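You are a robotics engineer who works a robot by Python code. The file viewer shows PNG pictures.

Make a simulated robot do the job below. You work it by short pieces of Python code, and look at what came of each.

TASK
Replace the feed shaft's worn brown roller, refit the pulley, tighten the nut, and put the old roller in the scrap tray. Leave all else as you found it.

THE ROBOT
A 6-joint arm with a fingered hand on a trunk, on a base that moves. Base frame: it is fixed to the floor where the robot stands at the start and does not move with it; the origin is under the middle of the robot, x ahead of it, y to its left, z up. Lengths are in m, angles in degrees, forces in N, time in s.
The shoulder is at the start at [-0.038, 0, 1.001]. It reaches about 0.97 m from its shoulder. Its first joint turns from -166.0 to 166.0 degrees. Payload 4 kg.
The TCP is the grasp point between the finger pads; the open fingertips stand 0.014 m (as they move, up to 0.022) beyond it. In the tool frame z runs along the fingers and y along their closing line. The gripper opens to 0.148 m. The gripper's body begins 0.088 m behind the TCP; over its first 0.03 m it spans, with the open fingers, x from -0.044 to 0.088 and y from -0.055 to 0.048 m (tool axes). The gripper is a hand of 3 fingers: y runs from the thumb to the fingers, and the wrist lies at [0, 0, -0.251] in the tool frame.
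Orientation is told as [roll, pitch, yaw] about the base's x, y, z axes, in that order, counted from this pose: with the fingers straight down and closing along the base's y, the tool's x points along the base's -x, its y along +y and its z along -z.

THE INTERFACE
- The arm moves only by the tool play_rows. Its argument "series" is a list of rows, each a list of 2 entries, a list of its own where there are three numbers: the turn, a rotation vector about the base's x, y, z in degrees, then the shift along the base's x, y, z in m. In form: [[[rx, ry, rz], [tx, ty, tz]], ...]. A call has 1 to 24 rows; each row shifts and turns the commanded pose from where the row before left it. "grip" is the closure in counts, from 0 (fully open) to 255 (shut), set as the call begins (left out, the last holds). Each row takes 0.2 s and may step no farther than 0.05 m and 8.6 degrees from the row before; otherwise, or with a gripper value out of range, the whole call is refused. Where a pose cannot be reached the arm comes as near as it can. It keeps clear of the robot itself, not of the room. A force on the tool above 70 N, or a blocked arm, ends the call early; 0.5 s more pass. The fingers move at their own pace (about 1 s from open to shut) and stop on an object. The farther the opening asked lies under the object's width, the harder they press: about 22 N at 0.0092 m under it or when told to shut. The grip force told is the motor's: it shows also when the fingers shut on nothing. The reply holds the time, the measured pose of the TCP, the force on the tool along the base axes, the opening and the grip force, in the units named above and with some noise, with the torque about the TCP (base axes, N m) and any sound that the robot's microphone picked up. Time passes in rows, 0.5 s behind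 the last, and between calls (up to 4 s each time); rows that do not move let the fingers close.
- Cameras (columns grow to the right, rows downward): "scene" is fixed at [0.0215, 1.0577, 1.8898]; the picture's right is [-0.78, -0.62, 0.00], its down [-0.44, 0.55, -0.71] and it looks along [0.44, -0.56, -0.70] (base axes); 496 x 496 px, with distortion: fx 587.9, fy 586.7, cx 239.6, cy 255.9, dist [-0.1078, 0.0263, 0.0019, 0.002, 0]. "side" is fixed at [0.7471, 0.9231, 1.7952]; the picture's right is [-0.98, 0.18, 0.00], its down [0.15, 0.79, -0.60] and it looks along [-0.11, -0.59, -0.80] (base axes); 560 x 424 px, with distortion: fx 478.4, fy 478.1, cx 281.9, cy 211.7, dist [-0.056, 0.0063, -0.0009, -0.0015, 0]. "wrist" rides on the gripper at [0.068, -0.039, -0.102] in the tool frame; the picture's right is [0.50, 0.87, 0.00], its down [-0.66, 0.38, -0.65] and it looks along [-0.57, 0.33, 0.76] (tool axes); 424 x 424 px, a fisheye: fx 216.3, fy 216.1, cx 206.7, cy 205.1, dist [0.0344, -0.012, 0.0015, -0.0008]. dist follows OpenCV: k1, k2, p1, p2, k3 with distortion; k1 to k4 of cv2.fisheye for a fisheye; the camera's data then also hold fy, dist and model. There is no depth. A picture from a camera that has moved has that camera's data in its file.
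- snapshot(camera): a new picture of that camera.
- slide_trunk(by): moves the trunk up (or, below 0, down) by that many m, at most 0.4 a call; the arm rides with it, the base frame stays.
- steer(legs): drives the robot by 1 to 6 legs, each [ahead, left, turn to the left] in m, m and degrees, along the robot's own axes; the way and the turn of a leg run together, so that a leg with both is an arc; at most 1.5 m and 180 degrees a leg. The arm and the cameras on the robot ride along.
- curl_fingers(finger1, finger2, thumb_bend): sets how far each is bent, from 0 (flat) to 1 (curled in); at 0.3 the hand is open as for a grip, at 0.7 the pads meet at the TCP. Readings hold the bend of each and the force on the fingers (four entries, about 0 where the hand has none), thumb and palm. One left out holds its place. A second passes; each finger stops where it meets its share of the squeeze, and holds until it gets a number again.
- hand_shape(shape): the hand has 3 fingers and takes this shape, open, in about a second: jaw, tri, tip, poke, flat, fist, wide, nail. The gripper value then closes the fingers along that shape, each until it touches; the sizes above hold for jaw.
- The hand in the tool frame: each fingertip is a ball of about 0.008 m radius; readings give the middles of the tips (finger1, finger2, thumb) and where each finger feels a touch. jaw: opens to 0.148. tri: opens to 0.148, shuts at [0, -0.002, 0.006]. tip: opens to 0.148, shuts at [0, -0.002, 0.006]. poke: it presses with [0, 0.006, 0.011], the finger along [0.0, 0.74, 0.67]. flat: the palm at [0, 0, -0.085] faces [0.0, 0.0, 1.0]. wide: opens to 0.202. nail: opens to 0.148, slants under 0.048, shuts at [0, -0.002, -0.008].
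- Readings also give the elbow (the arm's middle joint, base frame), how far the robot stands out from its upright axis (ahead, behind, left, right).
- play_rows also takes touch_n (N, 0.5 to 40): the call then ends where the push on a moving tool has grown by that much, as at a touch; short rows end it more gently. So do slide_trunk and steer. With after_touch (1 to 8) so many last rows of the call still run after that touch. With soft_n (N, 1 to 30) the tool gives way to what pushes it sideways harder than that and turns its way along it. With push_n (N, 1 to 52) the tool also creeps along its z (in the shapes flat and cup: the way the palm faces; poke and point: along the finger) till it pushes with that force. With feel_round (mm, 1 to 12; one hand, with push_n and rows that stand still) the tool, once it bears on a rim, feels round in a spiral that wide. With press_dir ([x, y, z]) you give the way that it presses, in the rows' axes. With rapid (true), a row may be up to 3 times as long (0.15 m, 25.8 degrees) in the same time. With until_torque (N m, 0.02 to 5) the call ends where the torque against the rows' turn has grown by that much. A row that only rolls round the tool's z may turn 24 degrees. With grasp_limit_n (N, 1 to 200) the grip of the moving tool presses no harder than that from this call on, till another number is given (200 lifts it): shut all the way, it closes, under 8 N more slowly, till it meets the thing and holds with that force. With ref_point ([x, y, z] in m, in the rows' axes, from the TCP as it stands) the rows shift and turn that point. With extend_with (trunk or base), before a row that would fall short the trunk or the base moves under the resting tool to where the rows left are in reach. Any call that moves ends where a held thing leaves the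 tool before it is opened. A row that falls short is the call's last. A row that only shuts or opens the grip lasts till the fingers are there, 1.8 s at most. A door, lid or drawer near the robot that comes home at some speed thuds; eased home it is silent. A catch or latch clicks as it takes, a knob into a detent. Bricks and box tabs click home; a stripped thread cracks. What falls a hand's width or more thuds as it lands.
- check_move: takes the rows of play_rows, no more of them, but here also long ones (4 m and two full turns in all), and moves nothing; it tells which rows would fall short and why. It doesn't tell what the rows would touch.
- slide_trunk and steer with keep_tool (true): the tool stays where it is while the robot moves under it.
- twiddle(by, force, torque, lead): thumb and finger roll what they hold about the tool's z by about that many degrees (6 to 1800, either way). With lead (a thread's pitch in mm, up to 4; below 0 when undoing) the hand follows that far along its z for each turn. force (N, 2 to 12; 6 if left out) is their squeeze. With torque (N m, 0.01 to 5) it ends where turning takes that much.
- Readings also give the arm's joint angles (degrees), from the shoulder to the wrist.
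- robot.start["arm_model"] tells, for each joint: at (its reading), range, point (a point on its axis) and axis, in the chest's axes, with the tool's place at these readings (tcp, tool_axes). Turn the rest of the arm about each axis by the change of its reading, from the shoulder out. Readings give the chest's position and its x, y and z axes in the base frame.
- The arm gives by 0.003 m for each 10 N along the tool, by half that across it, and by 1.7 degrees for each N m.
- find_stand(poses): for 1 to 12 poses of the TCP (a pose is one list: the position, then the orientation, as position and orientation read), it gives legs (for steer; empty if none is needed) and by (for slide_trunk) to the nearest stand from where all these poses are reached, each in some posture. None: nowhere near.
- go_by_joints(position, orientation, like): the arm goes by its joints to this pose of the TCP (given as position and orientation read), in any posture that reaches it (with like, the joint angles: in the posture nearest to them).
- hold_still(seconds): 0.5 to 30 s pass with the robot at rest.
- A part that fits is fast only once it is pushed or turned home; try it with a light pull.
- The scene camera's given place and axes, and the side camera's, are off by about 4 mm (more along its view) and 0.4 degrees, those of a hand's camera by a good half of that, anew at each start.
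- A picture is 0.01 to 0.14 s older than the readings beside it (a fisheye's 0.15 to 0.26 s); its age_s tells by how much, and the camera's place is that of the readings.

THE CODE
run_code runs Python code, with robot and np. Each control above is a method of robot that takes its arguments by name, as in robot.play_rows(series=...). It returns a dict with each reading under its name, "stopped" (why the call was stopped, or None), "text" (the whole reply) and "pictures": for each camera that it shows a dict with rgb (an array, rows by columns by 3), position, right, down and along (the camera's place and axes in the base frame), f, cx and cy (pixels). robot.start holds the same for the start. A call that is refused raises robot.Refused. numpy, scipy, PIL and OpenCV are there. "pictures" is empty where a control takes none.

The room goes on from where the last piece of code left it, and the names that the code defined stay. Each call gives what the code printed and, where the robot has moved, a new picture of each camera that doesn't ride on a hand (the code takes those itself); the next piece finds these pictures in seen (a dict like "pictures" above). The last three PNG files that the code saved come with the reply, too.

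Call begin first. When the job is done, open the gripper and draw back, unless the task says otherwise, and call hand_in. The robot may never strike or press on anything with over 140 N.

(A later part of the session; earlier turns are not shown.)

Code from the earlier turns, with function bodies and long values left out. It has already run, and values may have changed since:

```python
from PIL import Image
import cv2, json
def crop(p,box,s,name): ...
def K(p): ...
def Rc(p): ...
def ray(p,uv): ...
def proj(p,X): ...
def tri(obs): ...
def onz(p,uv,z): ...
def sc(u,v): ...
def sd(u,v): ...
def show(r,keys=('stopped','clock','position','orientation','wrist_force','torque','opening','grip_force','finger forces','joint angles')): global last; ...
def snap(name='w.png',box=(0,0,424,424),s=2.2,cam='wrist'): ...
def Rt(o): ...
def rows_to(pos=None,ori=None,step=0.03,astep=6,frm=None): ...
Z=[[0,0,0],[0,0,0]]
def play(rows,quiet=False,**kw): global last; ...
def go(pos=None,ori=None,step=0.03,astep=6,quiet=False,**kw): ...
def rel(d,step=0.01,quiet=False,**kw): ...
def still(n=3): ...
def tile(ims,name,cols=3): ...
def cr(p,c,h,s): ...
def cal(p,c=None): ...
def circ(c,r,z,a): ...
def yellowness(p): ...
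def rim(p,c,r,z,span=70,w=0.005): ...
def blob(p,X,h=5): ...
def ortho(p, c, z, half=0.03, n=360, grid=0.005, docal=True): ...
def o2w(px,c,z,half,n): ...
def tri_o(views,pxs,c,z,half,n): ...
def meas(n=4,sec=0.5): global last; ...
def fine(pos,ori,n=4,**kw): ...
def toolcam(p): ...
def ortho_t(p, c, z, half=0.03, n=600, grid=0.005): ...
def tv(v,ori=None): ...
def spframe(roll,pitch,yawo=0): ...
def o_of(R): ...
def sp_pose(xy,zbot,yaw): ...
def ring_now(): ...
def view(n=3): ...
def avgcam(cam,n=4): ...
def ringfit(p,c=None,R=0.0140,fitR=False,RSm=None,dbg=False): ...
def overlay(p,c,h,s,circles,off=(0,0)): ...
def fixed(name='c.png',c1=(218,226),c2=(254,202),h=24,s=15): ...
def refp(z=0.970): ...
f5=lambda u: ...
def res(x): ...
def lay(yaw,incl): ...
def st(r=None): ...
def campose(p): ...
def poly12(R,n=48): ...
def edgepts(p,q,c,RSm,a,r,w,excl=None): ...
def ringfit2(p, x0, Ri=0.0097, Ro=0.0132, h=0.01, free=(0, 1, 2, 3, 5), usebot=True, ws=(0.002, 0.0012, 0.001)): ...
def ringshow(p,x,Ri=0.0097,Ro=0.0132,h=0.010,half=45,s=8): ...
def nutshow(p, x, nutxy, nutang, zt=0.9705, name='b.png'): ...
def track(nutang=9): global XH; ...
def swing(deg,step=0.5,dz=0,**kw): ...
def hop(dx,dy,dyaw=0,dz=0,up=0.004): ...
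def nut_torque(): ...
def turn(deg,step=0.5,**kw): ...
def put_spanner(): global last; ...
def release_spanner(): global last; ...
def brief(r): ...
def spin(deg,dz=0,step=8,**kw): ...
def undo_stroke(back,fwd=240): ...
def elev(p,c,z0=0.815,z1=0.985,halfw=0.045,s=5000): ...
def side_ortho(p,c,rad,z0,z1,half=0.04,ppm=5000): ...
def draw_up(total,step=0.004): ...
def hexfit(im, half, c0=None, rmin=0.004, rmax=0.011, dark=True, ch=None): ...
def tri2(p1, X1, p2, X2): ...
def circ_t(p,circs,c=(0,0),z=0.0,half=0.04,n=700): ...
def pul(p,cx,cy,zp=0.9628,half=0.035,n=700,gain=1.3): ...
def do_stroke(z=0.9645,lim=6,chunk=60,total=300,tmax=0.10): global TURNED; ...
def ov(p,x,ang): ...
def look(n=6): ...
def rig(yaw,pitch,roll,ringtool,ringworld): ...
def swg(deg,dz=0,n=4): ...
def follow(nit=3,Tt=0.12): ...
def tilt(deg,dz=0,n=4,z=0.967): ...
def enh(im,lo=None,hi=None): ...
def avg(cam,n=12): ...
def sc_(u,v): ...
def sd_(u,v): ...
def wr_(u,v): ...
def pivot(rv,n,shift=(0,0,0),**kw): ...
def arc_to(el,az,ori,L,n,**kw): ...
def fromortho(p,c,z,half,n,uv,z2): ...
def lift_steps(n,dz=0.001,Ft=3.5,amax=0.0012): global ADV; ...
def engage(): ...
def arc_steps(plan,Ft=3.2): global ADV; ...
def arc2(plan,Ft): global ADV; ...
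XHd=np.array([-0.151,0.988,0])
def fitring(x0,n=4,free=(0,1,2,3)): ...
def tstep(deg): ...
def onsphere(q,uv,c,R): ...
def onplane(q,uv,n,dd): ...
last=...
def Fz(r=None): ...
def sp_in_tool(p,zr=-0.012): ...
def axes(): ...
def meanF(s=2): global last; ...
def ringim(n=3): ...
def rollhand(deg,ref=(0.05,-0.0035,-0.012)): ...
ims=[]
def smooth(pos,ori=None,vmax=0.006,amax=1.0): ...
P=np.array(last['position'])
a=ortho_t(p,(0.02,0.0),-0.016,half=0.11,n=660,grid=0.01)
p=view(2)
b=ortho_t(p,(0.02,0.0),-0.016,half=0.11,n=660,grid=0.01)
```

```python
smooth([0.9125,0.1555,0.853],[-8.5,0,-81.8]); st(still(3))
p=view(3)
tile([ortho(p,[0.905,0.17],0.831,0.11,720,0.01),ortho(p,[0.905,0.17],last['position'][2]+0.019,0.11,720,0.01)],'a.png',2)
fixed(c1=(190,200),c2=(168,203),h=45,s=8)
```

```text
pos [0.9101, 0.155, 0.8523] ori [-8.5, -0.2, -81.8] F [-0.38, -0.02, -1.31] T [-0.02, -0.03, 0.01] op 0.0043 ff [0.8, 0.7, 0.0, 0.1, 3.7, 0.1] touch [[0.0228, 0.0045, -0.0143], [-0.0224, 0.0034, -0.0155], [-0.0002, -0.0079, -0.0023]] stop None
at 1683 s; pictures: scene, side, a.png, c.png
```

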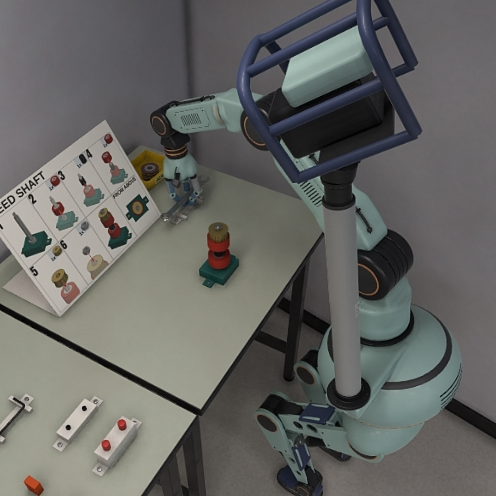

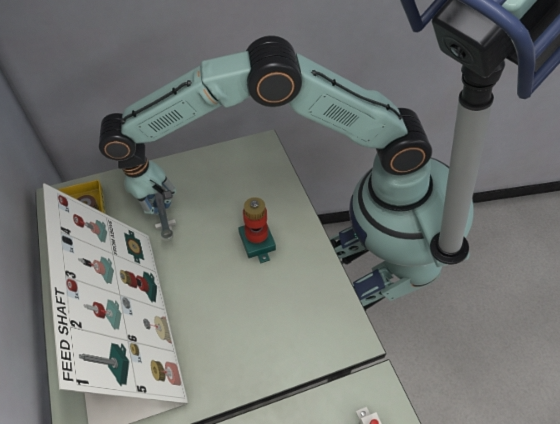

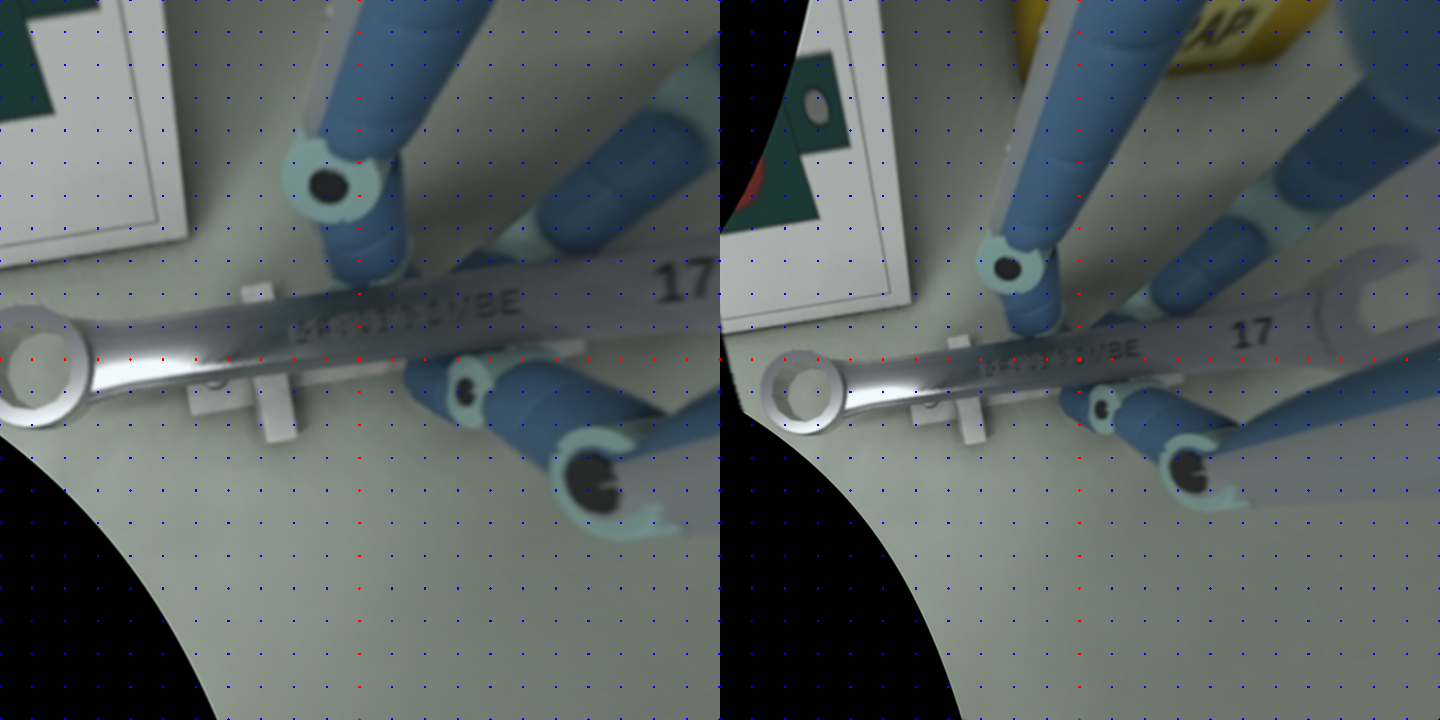

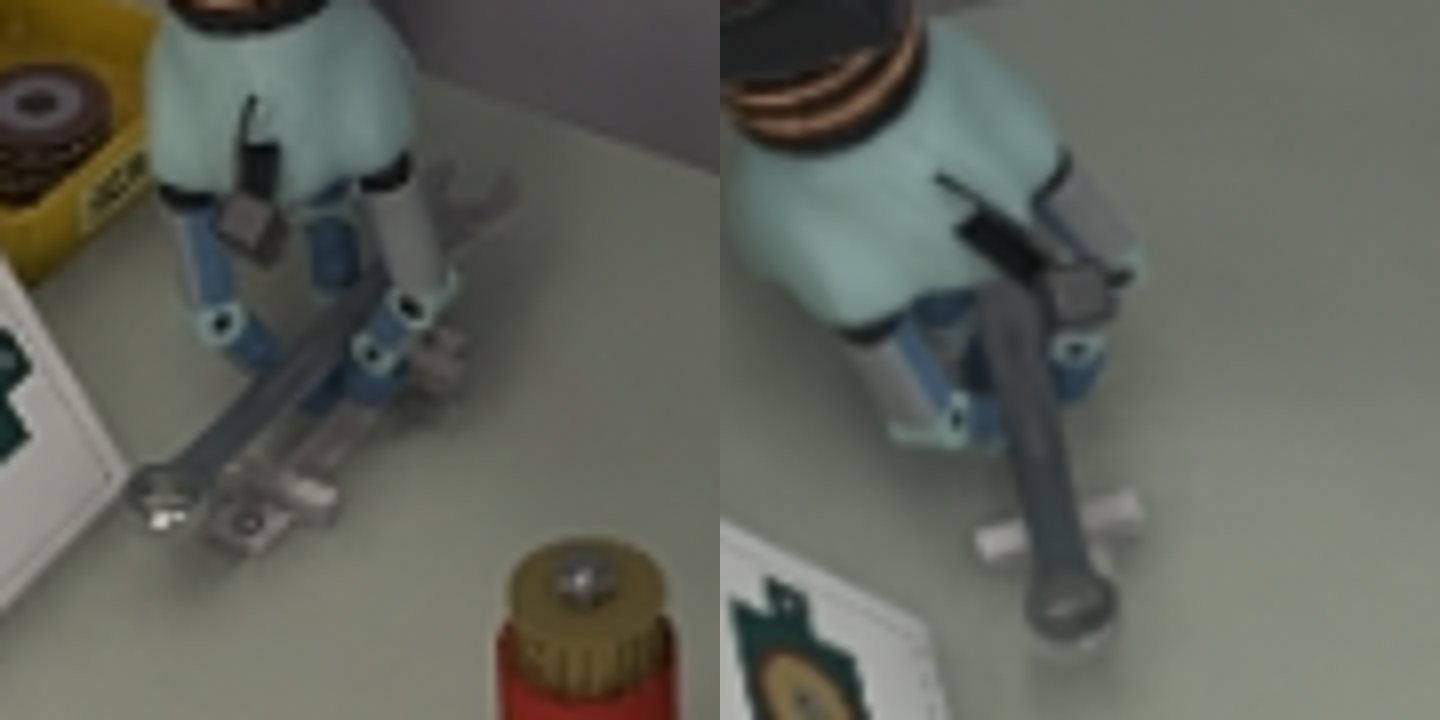

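```python
r=rel([0.0005,0,-0.011],step=0.001,quiet=True); st(still(3))
for i in range(6):
    r=play([[[0,0,0],[0,0,-0.0005]]]*2+[Z]*4,quiet=True); st()
    if Fz()>-0.5 or r['stopped']: break
r=play([[[0,0,0],[0,0,0.0005]]]*2+[Z]*4,quiet=True); st()
fixed(c1=(190,200),c2=(168,203),h=45,s=8)
```

```text
pos [0.9116, 0.1545, 0.8421] ori [-8.5, -0.2, -81.8] F [0.26, 0.29, -1.2] T [-0.01, -0.01, 0.0] op 0.0043 ff [0.8, 0.8, 0.0, 0.1, 3.7, 0.0] touch [[0.0228, 0.0041, -0.014], [-0.0219, 0.0045, -0.0159], [-0.0004, -0.0083, -0.0025]] stop None
pos [0.9121, 0.1553, 0.8415] ori [-8.5, -0.2, -81.8] F [0.14, 0.06, -1.34] T [0.02, 0.01, -0.01] op 0.0043 ff [0.7, 0.8, 0.0, 0.0, 3.6, 0.1] touch [[0.0229, 0.0045, -0.0138], [-0.0218, 0.0041, -0.0159], [0.0, -0.0073, -0.0019]] stop None
pos [0.912, 0.1553, 0.8402] ori [-8.5, -0.2, -81.8] F [-0.2, 0.17, -1.36] T [-0.03, 0.01, -0.01] op 0.0043 ff [0.8, 0.7, 0.0, 0.0, 3.7, 0.0] touch [[0.0237, 0.0039, -0.014], [-0.022, 0.0043, -0.0153], [0.0001, -0.0083, -0.0025]] stop None
pos [0.9111, 0.1565, 0.8397] ori [-8.5, -0.2, -81.8] F [0.0, -0.25, -1.09] T [-0.01, -0.01, 0.02] op 0.0043 ff [0.8, 0.8, 0.1, 0.0, 3.7, 0.0] touch [[0.0236, 0.0044, -0.0142], [-0.0222, 0.0039, -0.0168], [0.0007, -0.0088, -0.002]] stop None
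pos [0.9112, 0.1549, 0.8378] ori [-8.5, -0.2, -81.8] F [-0.11, -0.1, -1.3] T [0.02, 0.0, 0.0] op 0.0043 ff [0.8, 0.8, 0.1, 0.0, 3.7, 0.0] touch [[0.0236, 0.0044, -0.0142], [-0.0218, 0.0035, -0.0162], [0.0002, -0.0086, -0.0022]] stop None
pos [0.9112, 0.1549, 0.8373] ori [-8.5, -0.2, -81.8] F [0.03, -0.01, -1.14] T [-0.01, 0.01, 0.02] op 0.0043 ff [0.8, 0.8, 0.0, 0.1, 3.8, 0.0] touch [[0.0233, 0.0041, -0.0141], [-0.0221, 0.0041, -0.0157], [0.0, -0.0081, -0.0023]] stop None
pos [0.9123, 0.1551, 0.8368] ori [-8.5, -0.2, -81.8] F [0.06, -0.28, -0.77] T [0.0, 0.04, 0.01] op 0.0043 ff [0.8, 0.9, 0.1, 0.0, 3.7, 0.0] touch [[0.0231, 0.0046, -0.014], [-0.0224, 0.0038, -0.0165], [0.0003, -0.008, -0.0027]] stop None
pos [0.9123, 0.1551, 0.8368] ori [-8.5, -0.2, -81.8] F [0.01, -0.11, -0.67] T [0.0, 0.0, 0.03] op 0.0043 ff [0.7, 0.9, 0.0, 0.0, 3.7, 0.0] touch [[0.023, 0.0039, -0.0141], [-0.0225, 0.0044, -0.0158], [0.0001, -0.007, -0.0027]] stop None
at 1695 s; pictures: scene, side, c.png
```

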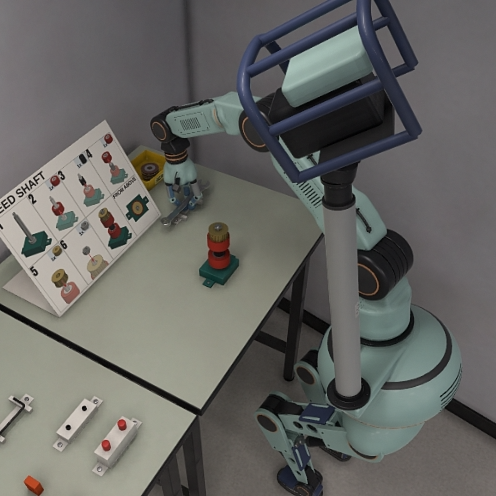

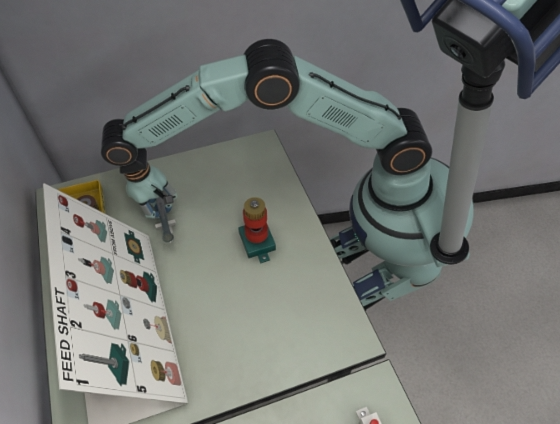

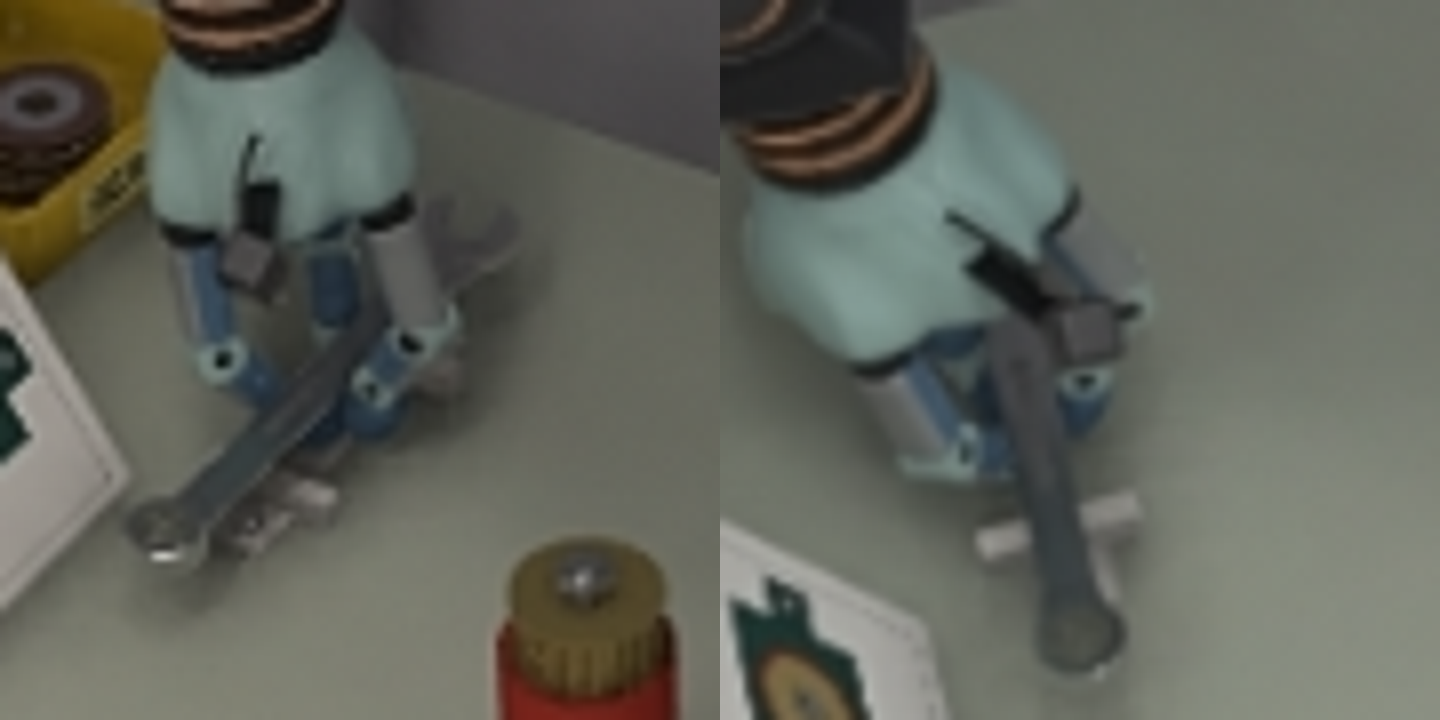

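```python
r=play([[[0,0,0],[0,0,0.0007]]]*2+[Z]*3,quiet=True); st()
ims=[]
for g in (241,235,229):
    r=play([Z]*4,grip=g,quiet=True); st(); print(last['fingertips'])
    p=view(2); ims.append(ortho_t(p,(0.02,0.0),-0.008,half=0.11,n=480,grid=0))
tile(ims,'a.png',3)
fixed(c1=(190,200),c2=(168,203),h=45,s=8)
```

```text
pos [0.9119, 0.1555, 0.8386] ori [-8.5, -0.2, -81.8] F [0.01, 0.2, -1.62] T [0.0, -0.02, -0.03] op 0.0043 ff [0.8, 0.8, 0.0, 0.0, 3.6, 0.1] touch [[0.0234, 0.0042, -0.0143], [-0.0218, 0.0035, -0.0167], [0.0003, -0.0086, -0.0015]] stop None
pos [0.9119, 0.1556, 0.839] ori [-8.5, -0.2, -81.8] F [-0.08, -0.05, -0.91] T [-0.02, 0.02, 0.02] op 0.0083 ff [0.7, 0.3, 0.0, 0.0, 0.4, 0.1] touch [[0.0094, 0.0032, 0.0085], [-0.0117, -0.0006, 0.0055], [-0.0001, -0.0063, 0.0055]] stop None
[[0.0112, 0.0057, 0.006], [-0.0115, 0.0073, 0.0064], [-0.0002, -0.0129, 0.0064]]
pos [0.9119, 0.1555, 0.839] ori [-8.5, -0.2, -81.8] F [0.23, -0.19, -0.22] T [0.02, -0.03, 0.02] op 0.0105 ff [0.0, 0.0, 0.0, 0.1, 0.0, 0.1] touch None stop None
[[0.0124, 0.0063, 0.0055], [-0.012, 0.0069, 0.007], [-0.0002, -0.0133, 0.0062]]
pos [0.9119, 0.1555, 0.839] ori [-8.5, -0.2, -81.8] F [-0.17, -0.02, 0.0] T [-0.01, -0.02, -0.01] op 0.0131 ff [0.0, 0.1, 0.0, 0.0, 0.0, 0.0] touch None stop None
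[[0.0132, 0.0077, 0.0057], [-0.013, 0.0073, 0.0063], [-0.0001, -0.0161, 0.0061]]
at 1700 s; pictures: scene, side, a.png, c.png
```

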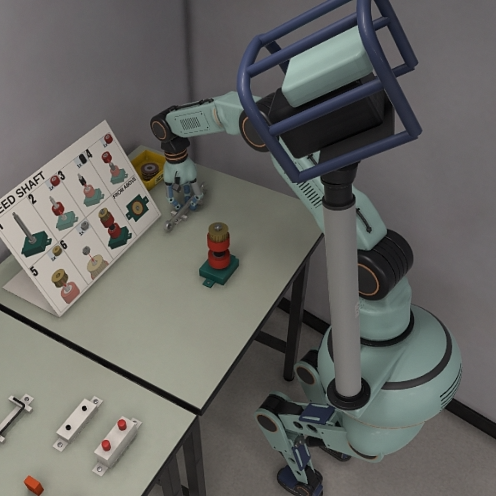

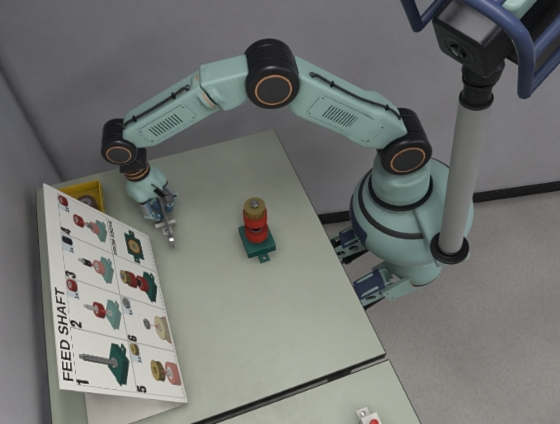

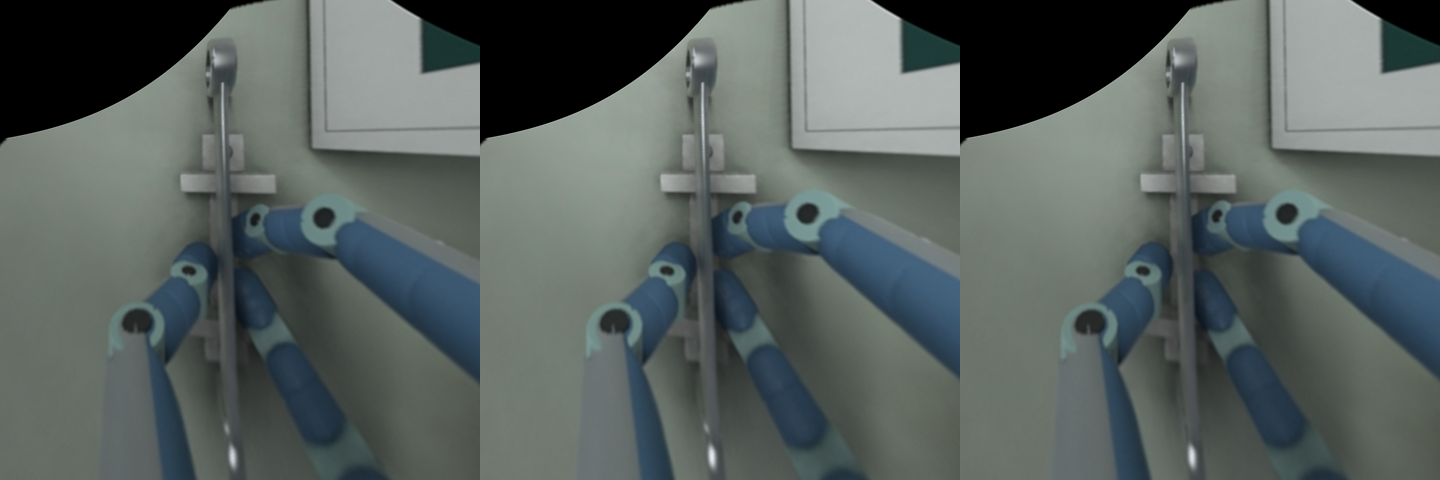

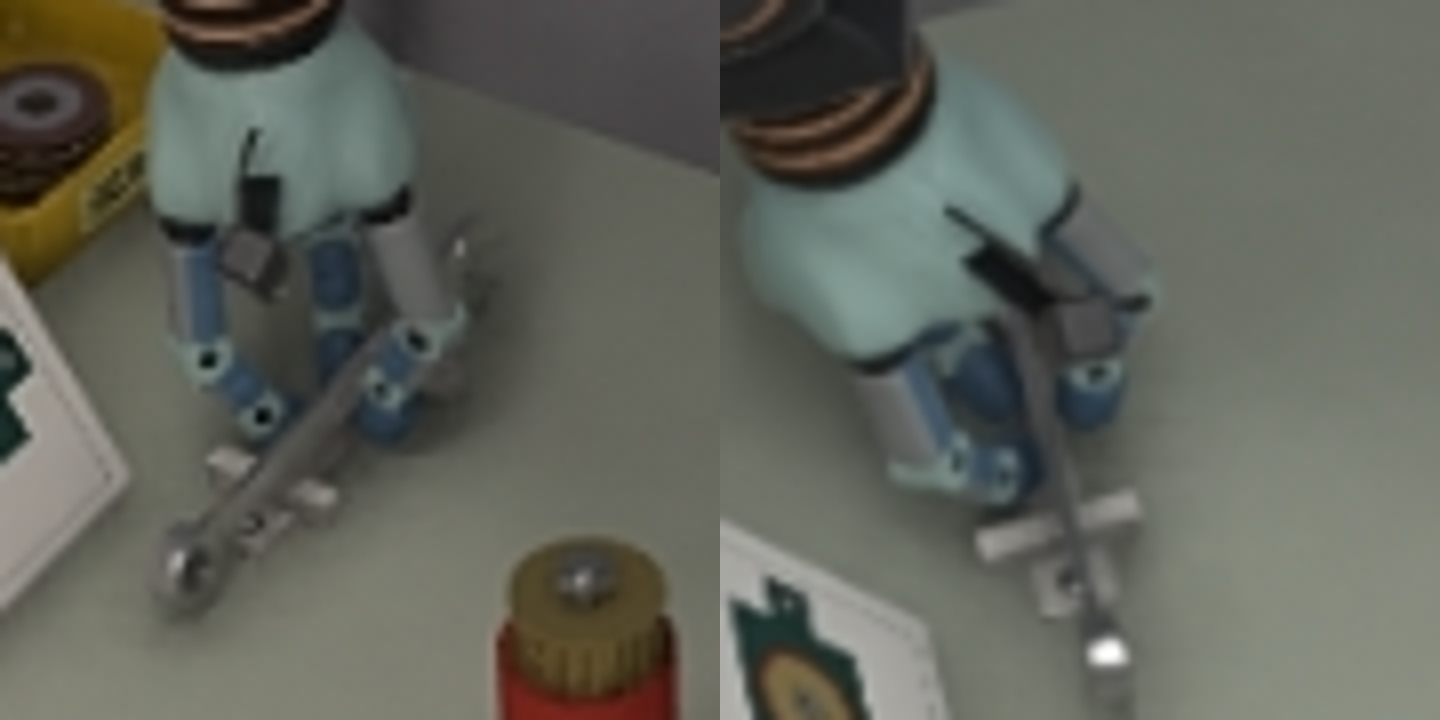

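```python
p=view(6)
Image.fromarray(p['rgb']).crop((130,10,350,300)).resize((880,1160),Image.BICUBIC).save('a.png')
s=avg('scene') if 'avg' in globals() else avgcam('scene')
fixed(c1=(190,205),c2=(168,210),h=30,s=12)
def vert_ortho(p,c,u,half_u=0.11,half_z=0.025,n=1320):
    q=cal(p) if p['model']=='fisheye' else p
    m=int(n*half_z/half_u); tu=(np.arange(n)+.5)/n*2*half_u-half_u; tz=half_z-(np.arange(m)+.5)/m*2*half_z
    U,Zz=np.meshgrid(tu,tz); X=np.array(c)+U.ravel()[:,None]*np.array(u)+Zz.ravel()[:,None]*np.array([0,0,1])
    uv=proj(q,X).astype(np.float32).reshape(m,n,2)
    return Image.fromarray(cv2.remap(p['rgb'],uv[...,0],uv[...,1],cv2.INTER_CUBIC))
T=np.array(last['position']); c=T+tv([0,-0.0065,0.0]); c[2]=0.84
vert_ortho(p,c,-XHd).save('b.png')
```

```text
at 1700 s; pictures: a.png, c.png, b.png
```

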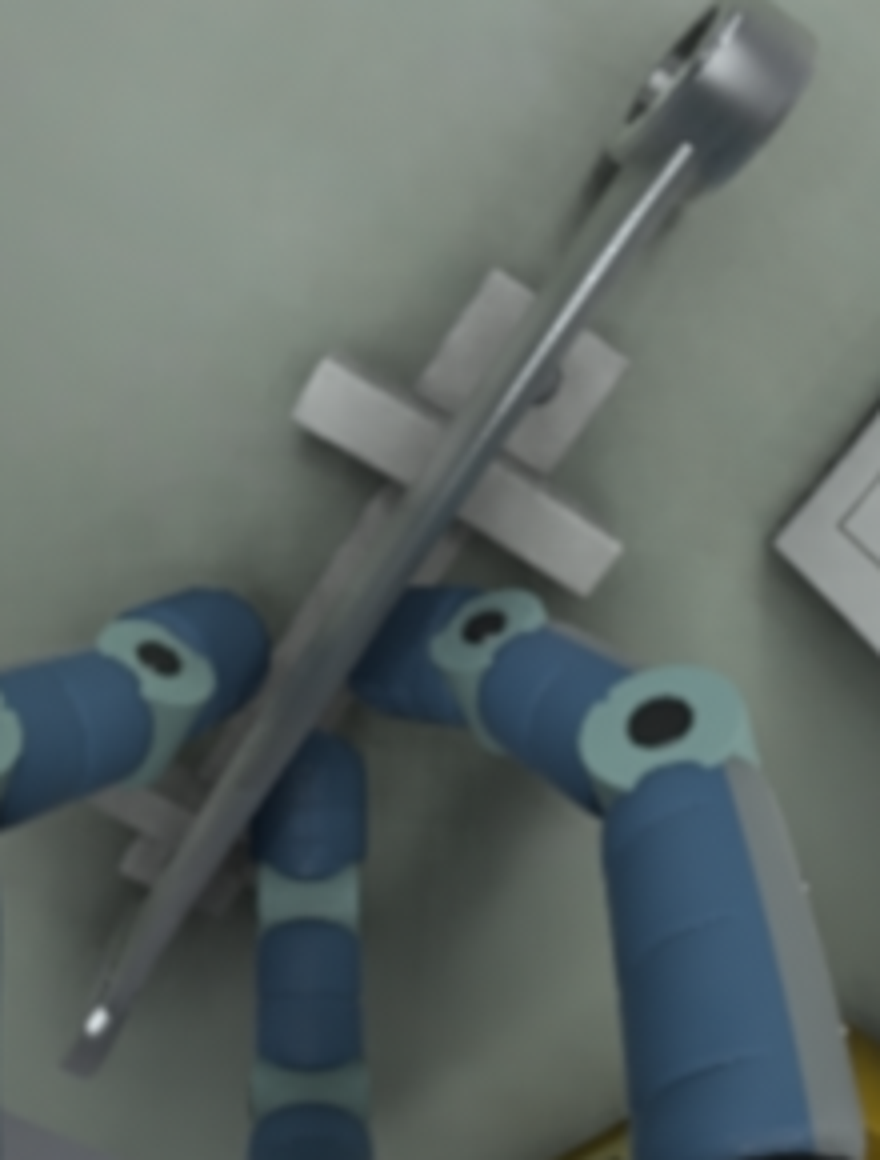

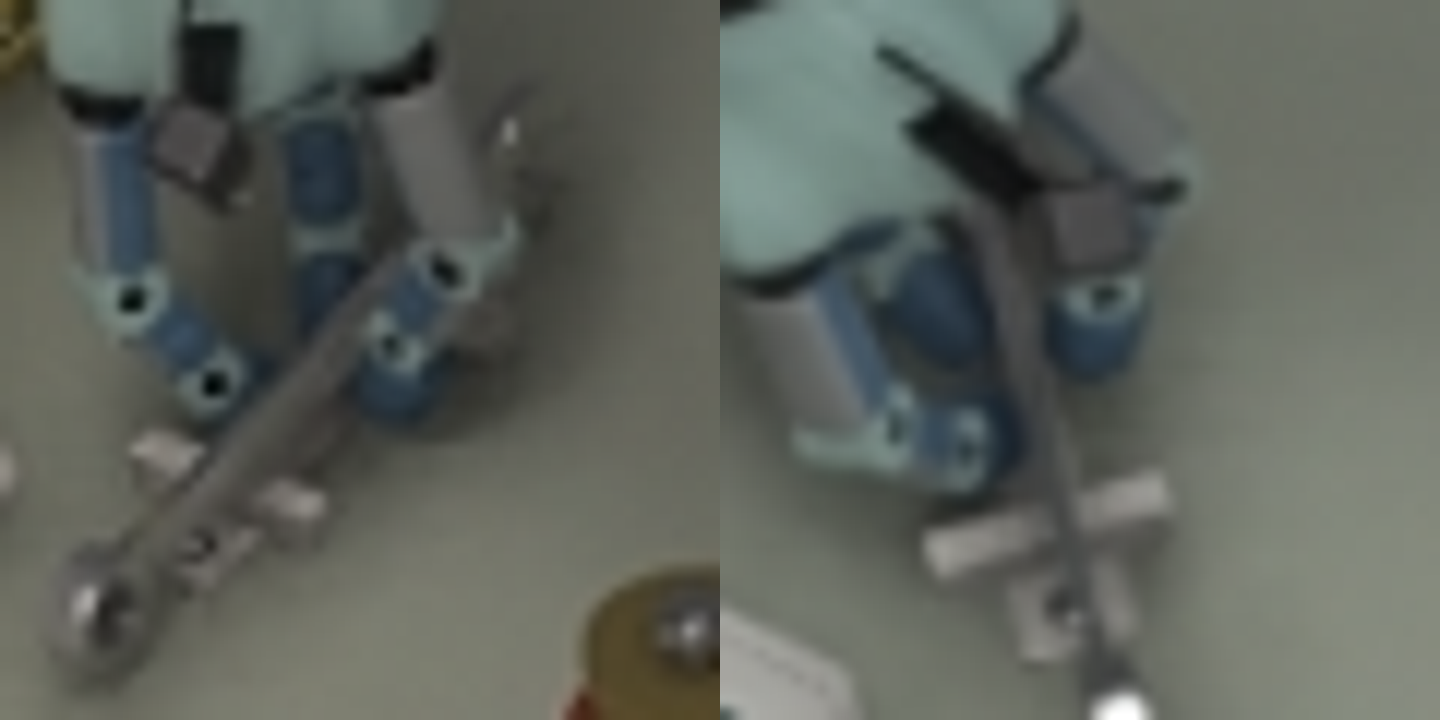

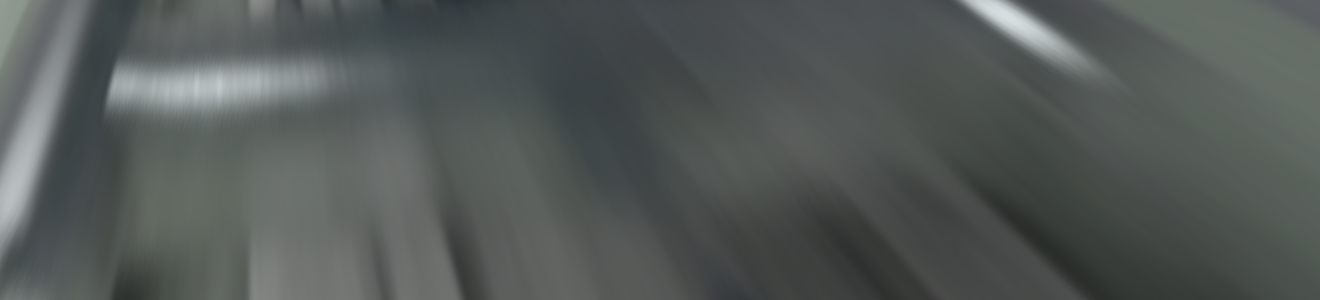

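```python
r=play([Z]*4,grip=210,quiet=True); st()
r=rel([0,0,0.04],step=0.003,quiet=True); st()
go([0.865,0.135,0.885],[0,0,-81.5],step=0.008,astep=2,quiet=True); st(still(3))
p=view(5)
Image.fromarray(p['rgb']).resize((848,848),Image.BICUBIC).save('a.png')
vert_ortho(p,[0.908,0.155,0.84],-XHd).save('b.png')
fixed(c1=(186,208),c2=(166,216),h=36,s=10)
```

```text
pos [0.9119, 0.1555, 0.839] ori [-8.5, -0.2, -81.8] F [-0.01, 0.0, 0.21] T [0.04, 0.0, 0.01] op 0.0235 ff [0.0, 0.1, 0.0, 0.0, 0.0, 0.0] touch None stop None
pos [0.9121, 0.1569, 0.8781] ori [-8.5, -0.2, -81.8] F [0.6, 0.0, -0.4] T [0.0, 0.02, -0.02] op 0.0235 ff [0.0, 0.1, 0.1, 0.0, 0.1, 0.0] touch None stop None
pos [0.8647, 0.1349, 0.8851] ori [0.0, 0.0, -81.7] F [-0.05, -0.23, 0.1] T [0.0, -0.01, -0.01] op 0.0235 ff [0.0, 0.0, 0.0, 0.0, 0.0, 0.1] touch None stop None
at 1707 s; pictures: scene, side, a.png, b.png, c.png
```

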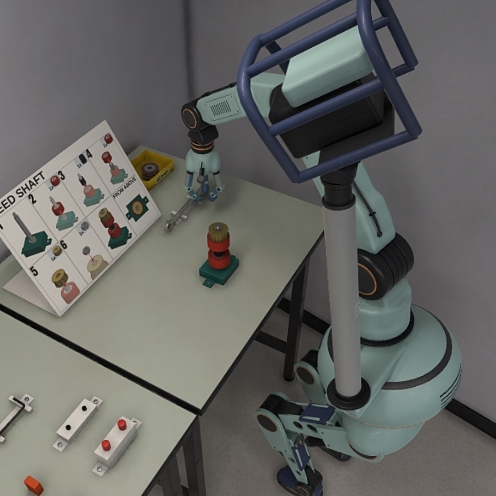

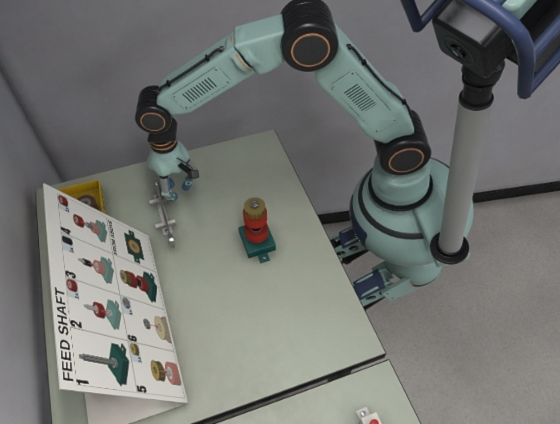

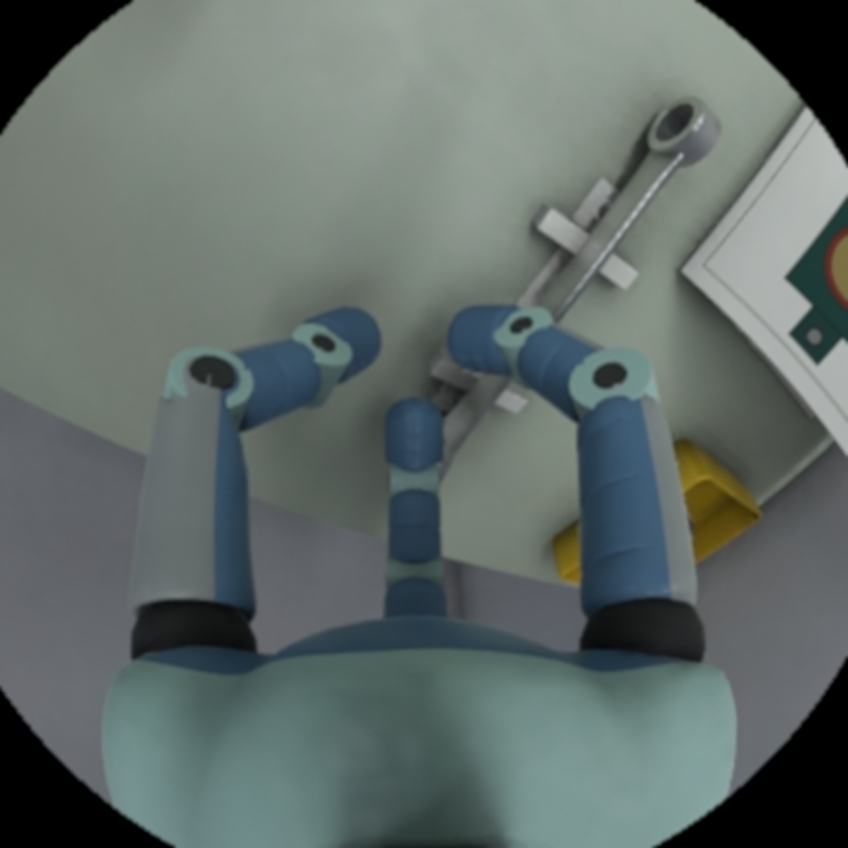

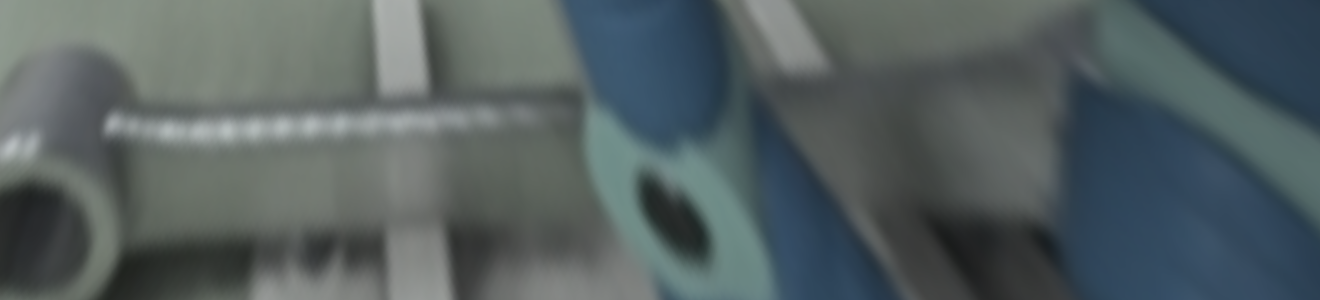

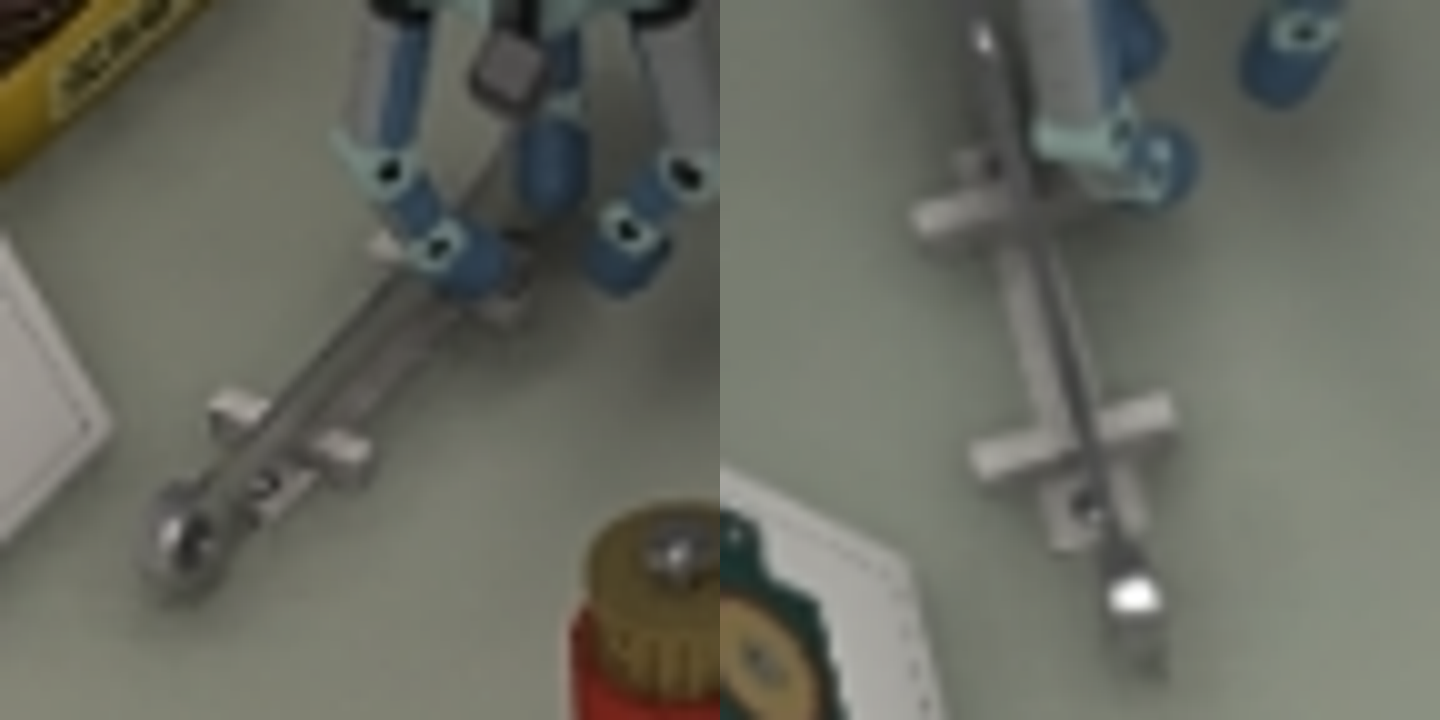

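```python
go([0.835,0.05,0.875],[0,0,-81.5],step=0.01,astep=2,quiet=True); st(still(3))
p=view(6)
Image.fromarray(p['rgb']).resize((848,848),Image.BICUBIC).save('a.png')
vert_ortho(p,[0.907,0.155,0.84],-XHd,half_u=0.12,half_z=0.03).save('b.png')
fixed(c1=(186,208),c2=(166,216),h=36,s=10)
```

```text
pos [0.834, 0.0474, 0.8762] ori [-0.1, 0.0, -81.3] F [0.11, -0.09, -0.17] T [0.02, -0.02, 0.02] op 0.0235 ff [0.0, 0.0, 0.0, 0.0, 0.1, 0.0] touch None stop None
at 1710 s; pictures: scene, side, a.png, b.png, c.png
```

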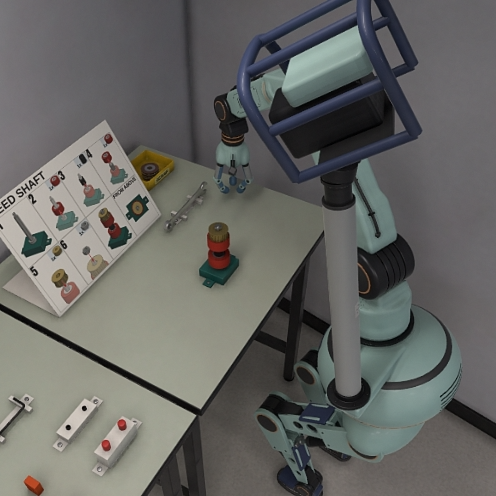

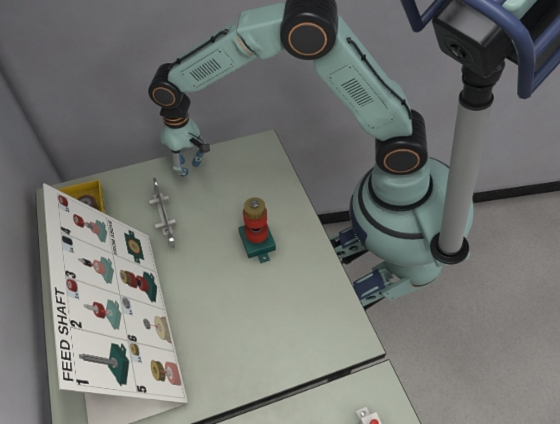

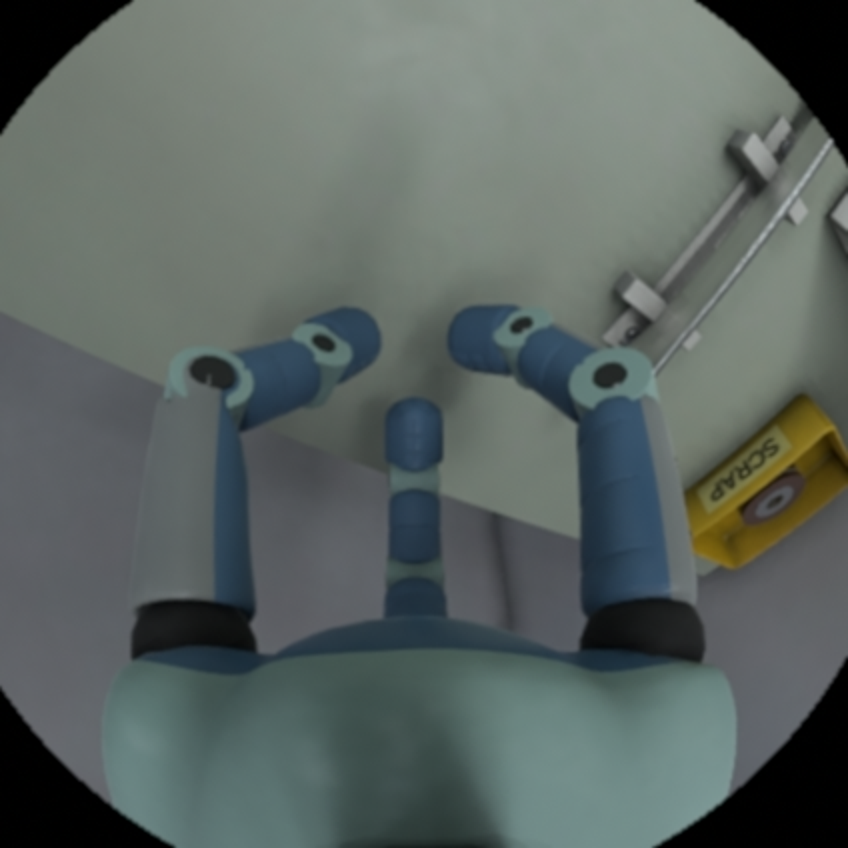

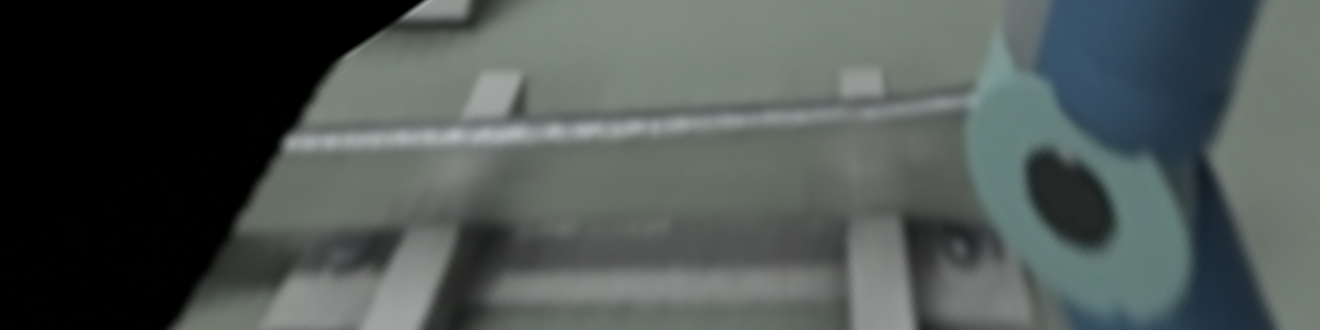

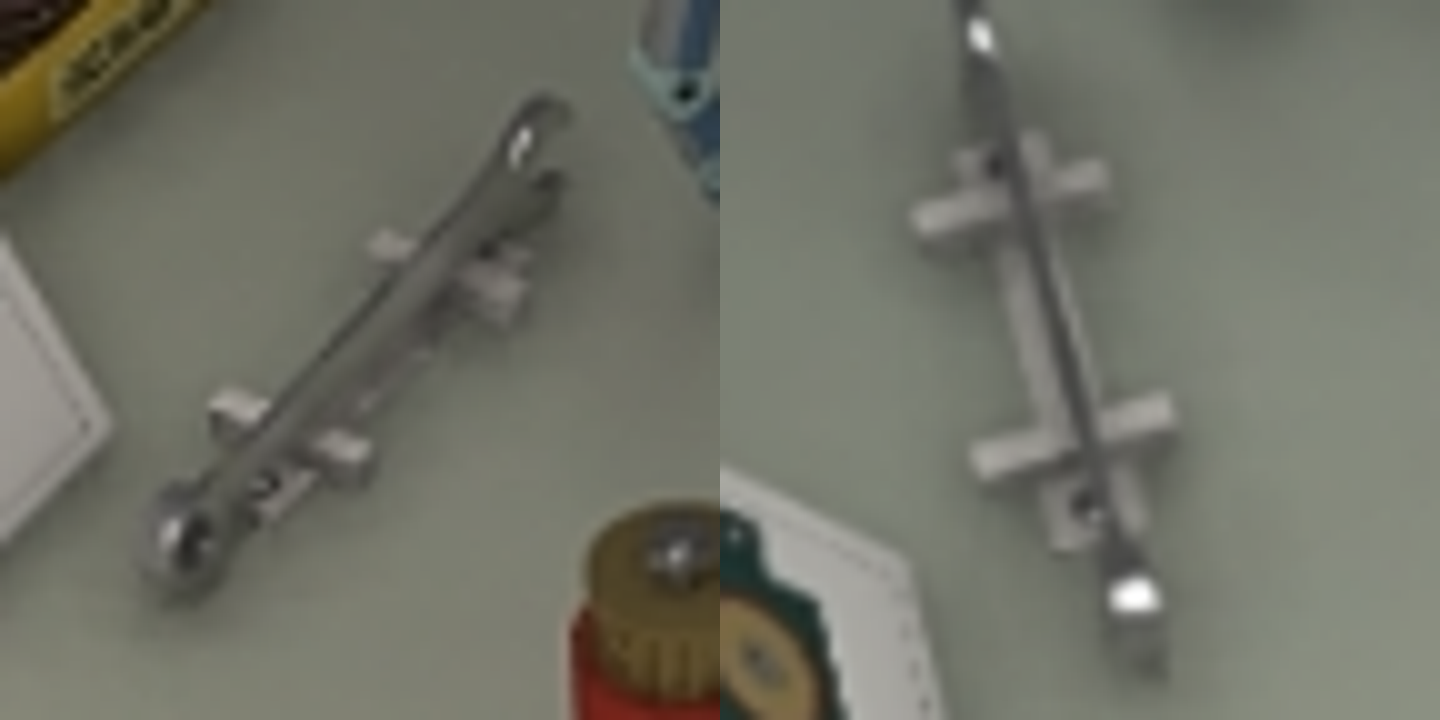

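```python
go([0.86,0.10,0.895],[0,0,-81.5],step=0.015,quiet=True)
go([0.9125,0.156,0.89],[0,0,-82],step=0.012,quiet=True)
go([0.9125,0.156,0.868],[0,0,-82],step=0.006,quiet=True); st(still(3)); print(last['fingertips'])
p=view(4)
tile([ortho_t(p,(0.02,0.0),last['position'][2]-0.847,half=0.11,n=720,grid=0.01),ortho_t(p,(0.02,0.0),last['position'][2]-0.831,half=0.11,n=720,grid=0.01)],'a.png',2)
```

```text
pos [0.9119, 0.1564, 0.8681] ori [-0.1, -0.1, -81.9] F [0.0, -0.13, -0.08] T [-0.02, -0.01, 0.01] op 0.0235 ff [0.0, 0.1, 0.0, 0.0, 0.1, 0.0] touch None stop None
[[0.0172, 0.0097, 0.0056], [-0.0174, 0.0108, 0.0047], [-0.0002, -0.021, 0.0058]]
at 1715 s; pictures: scene, side, a.png
```

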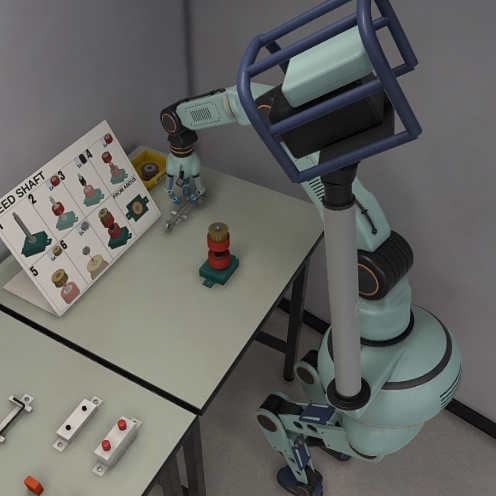

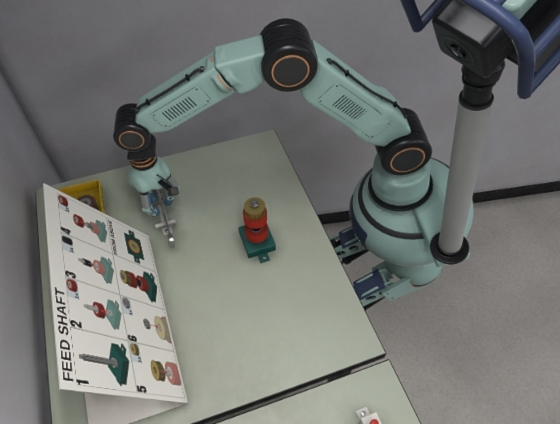

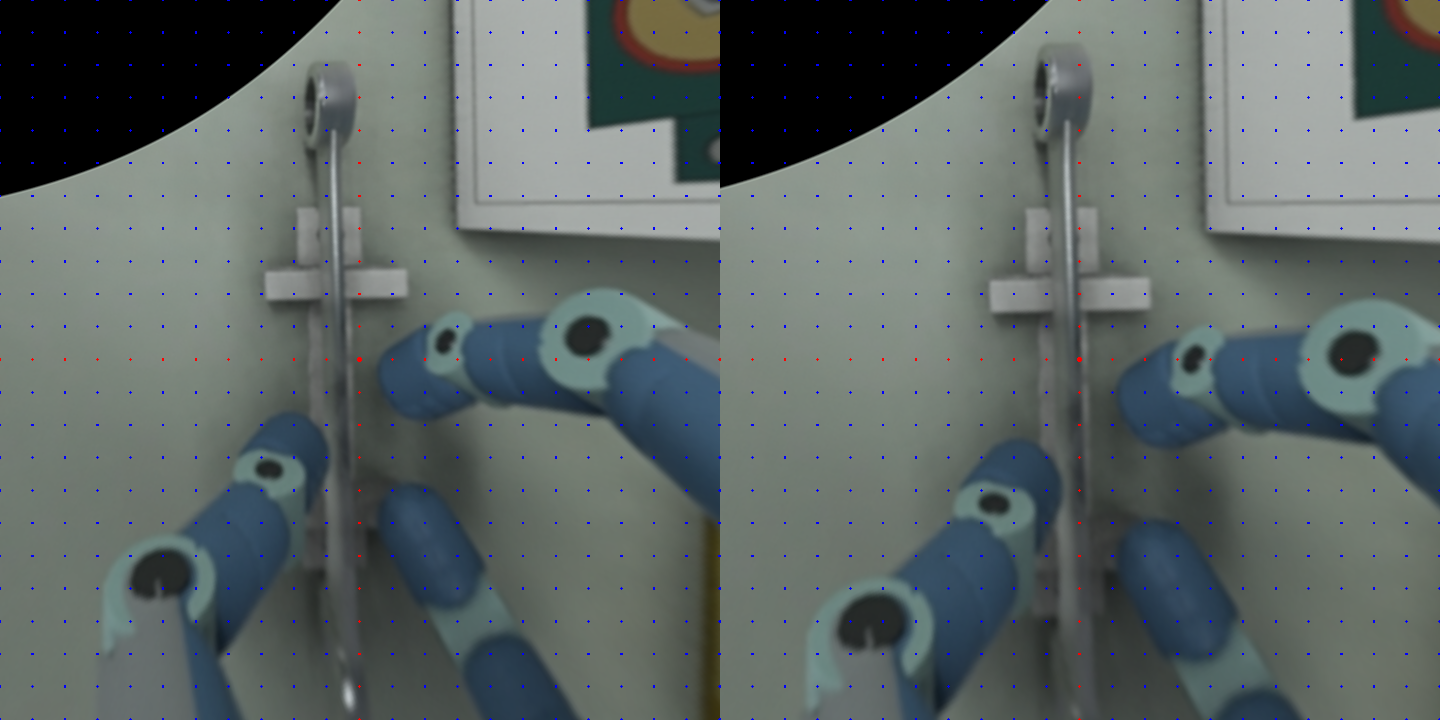

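```python
play([Z]*3,grip=200,quiet=True)
P=np.array(last['position'])
r=go([P[0]-0.0003,P[1],0.8478],[0,0,-80.4],step=0.002,astep=1,touch_n=2.5,quiet=True); print(r['stopped']); st(still(3))
p=view(3); a=ortho_t(p,(0.02,0.0),last['position'][2]-0.847,half=0.11,n=720,grid=0.01)
a.save('a.png')
```

```text
None
pos [0.9123, 0.159, 0.8463] ori [0.1, -0.5, -80.4] F [0.04, -0.06, 0.2] T [0.02, -0.02, 0.0] op 0.0303 ff [0.0, 0.1, 0.0, 0.0, 0.1, 0.0] touch None stop None
at 1719 s; pictures: scene, side, a.png
```

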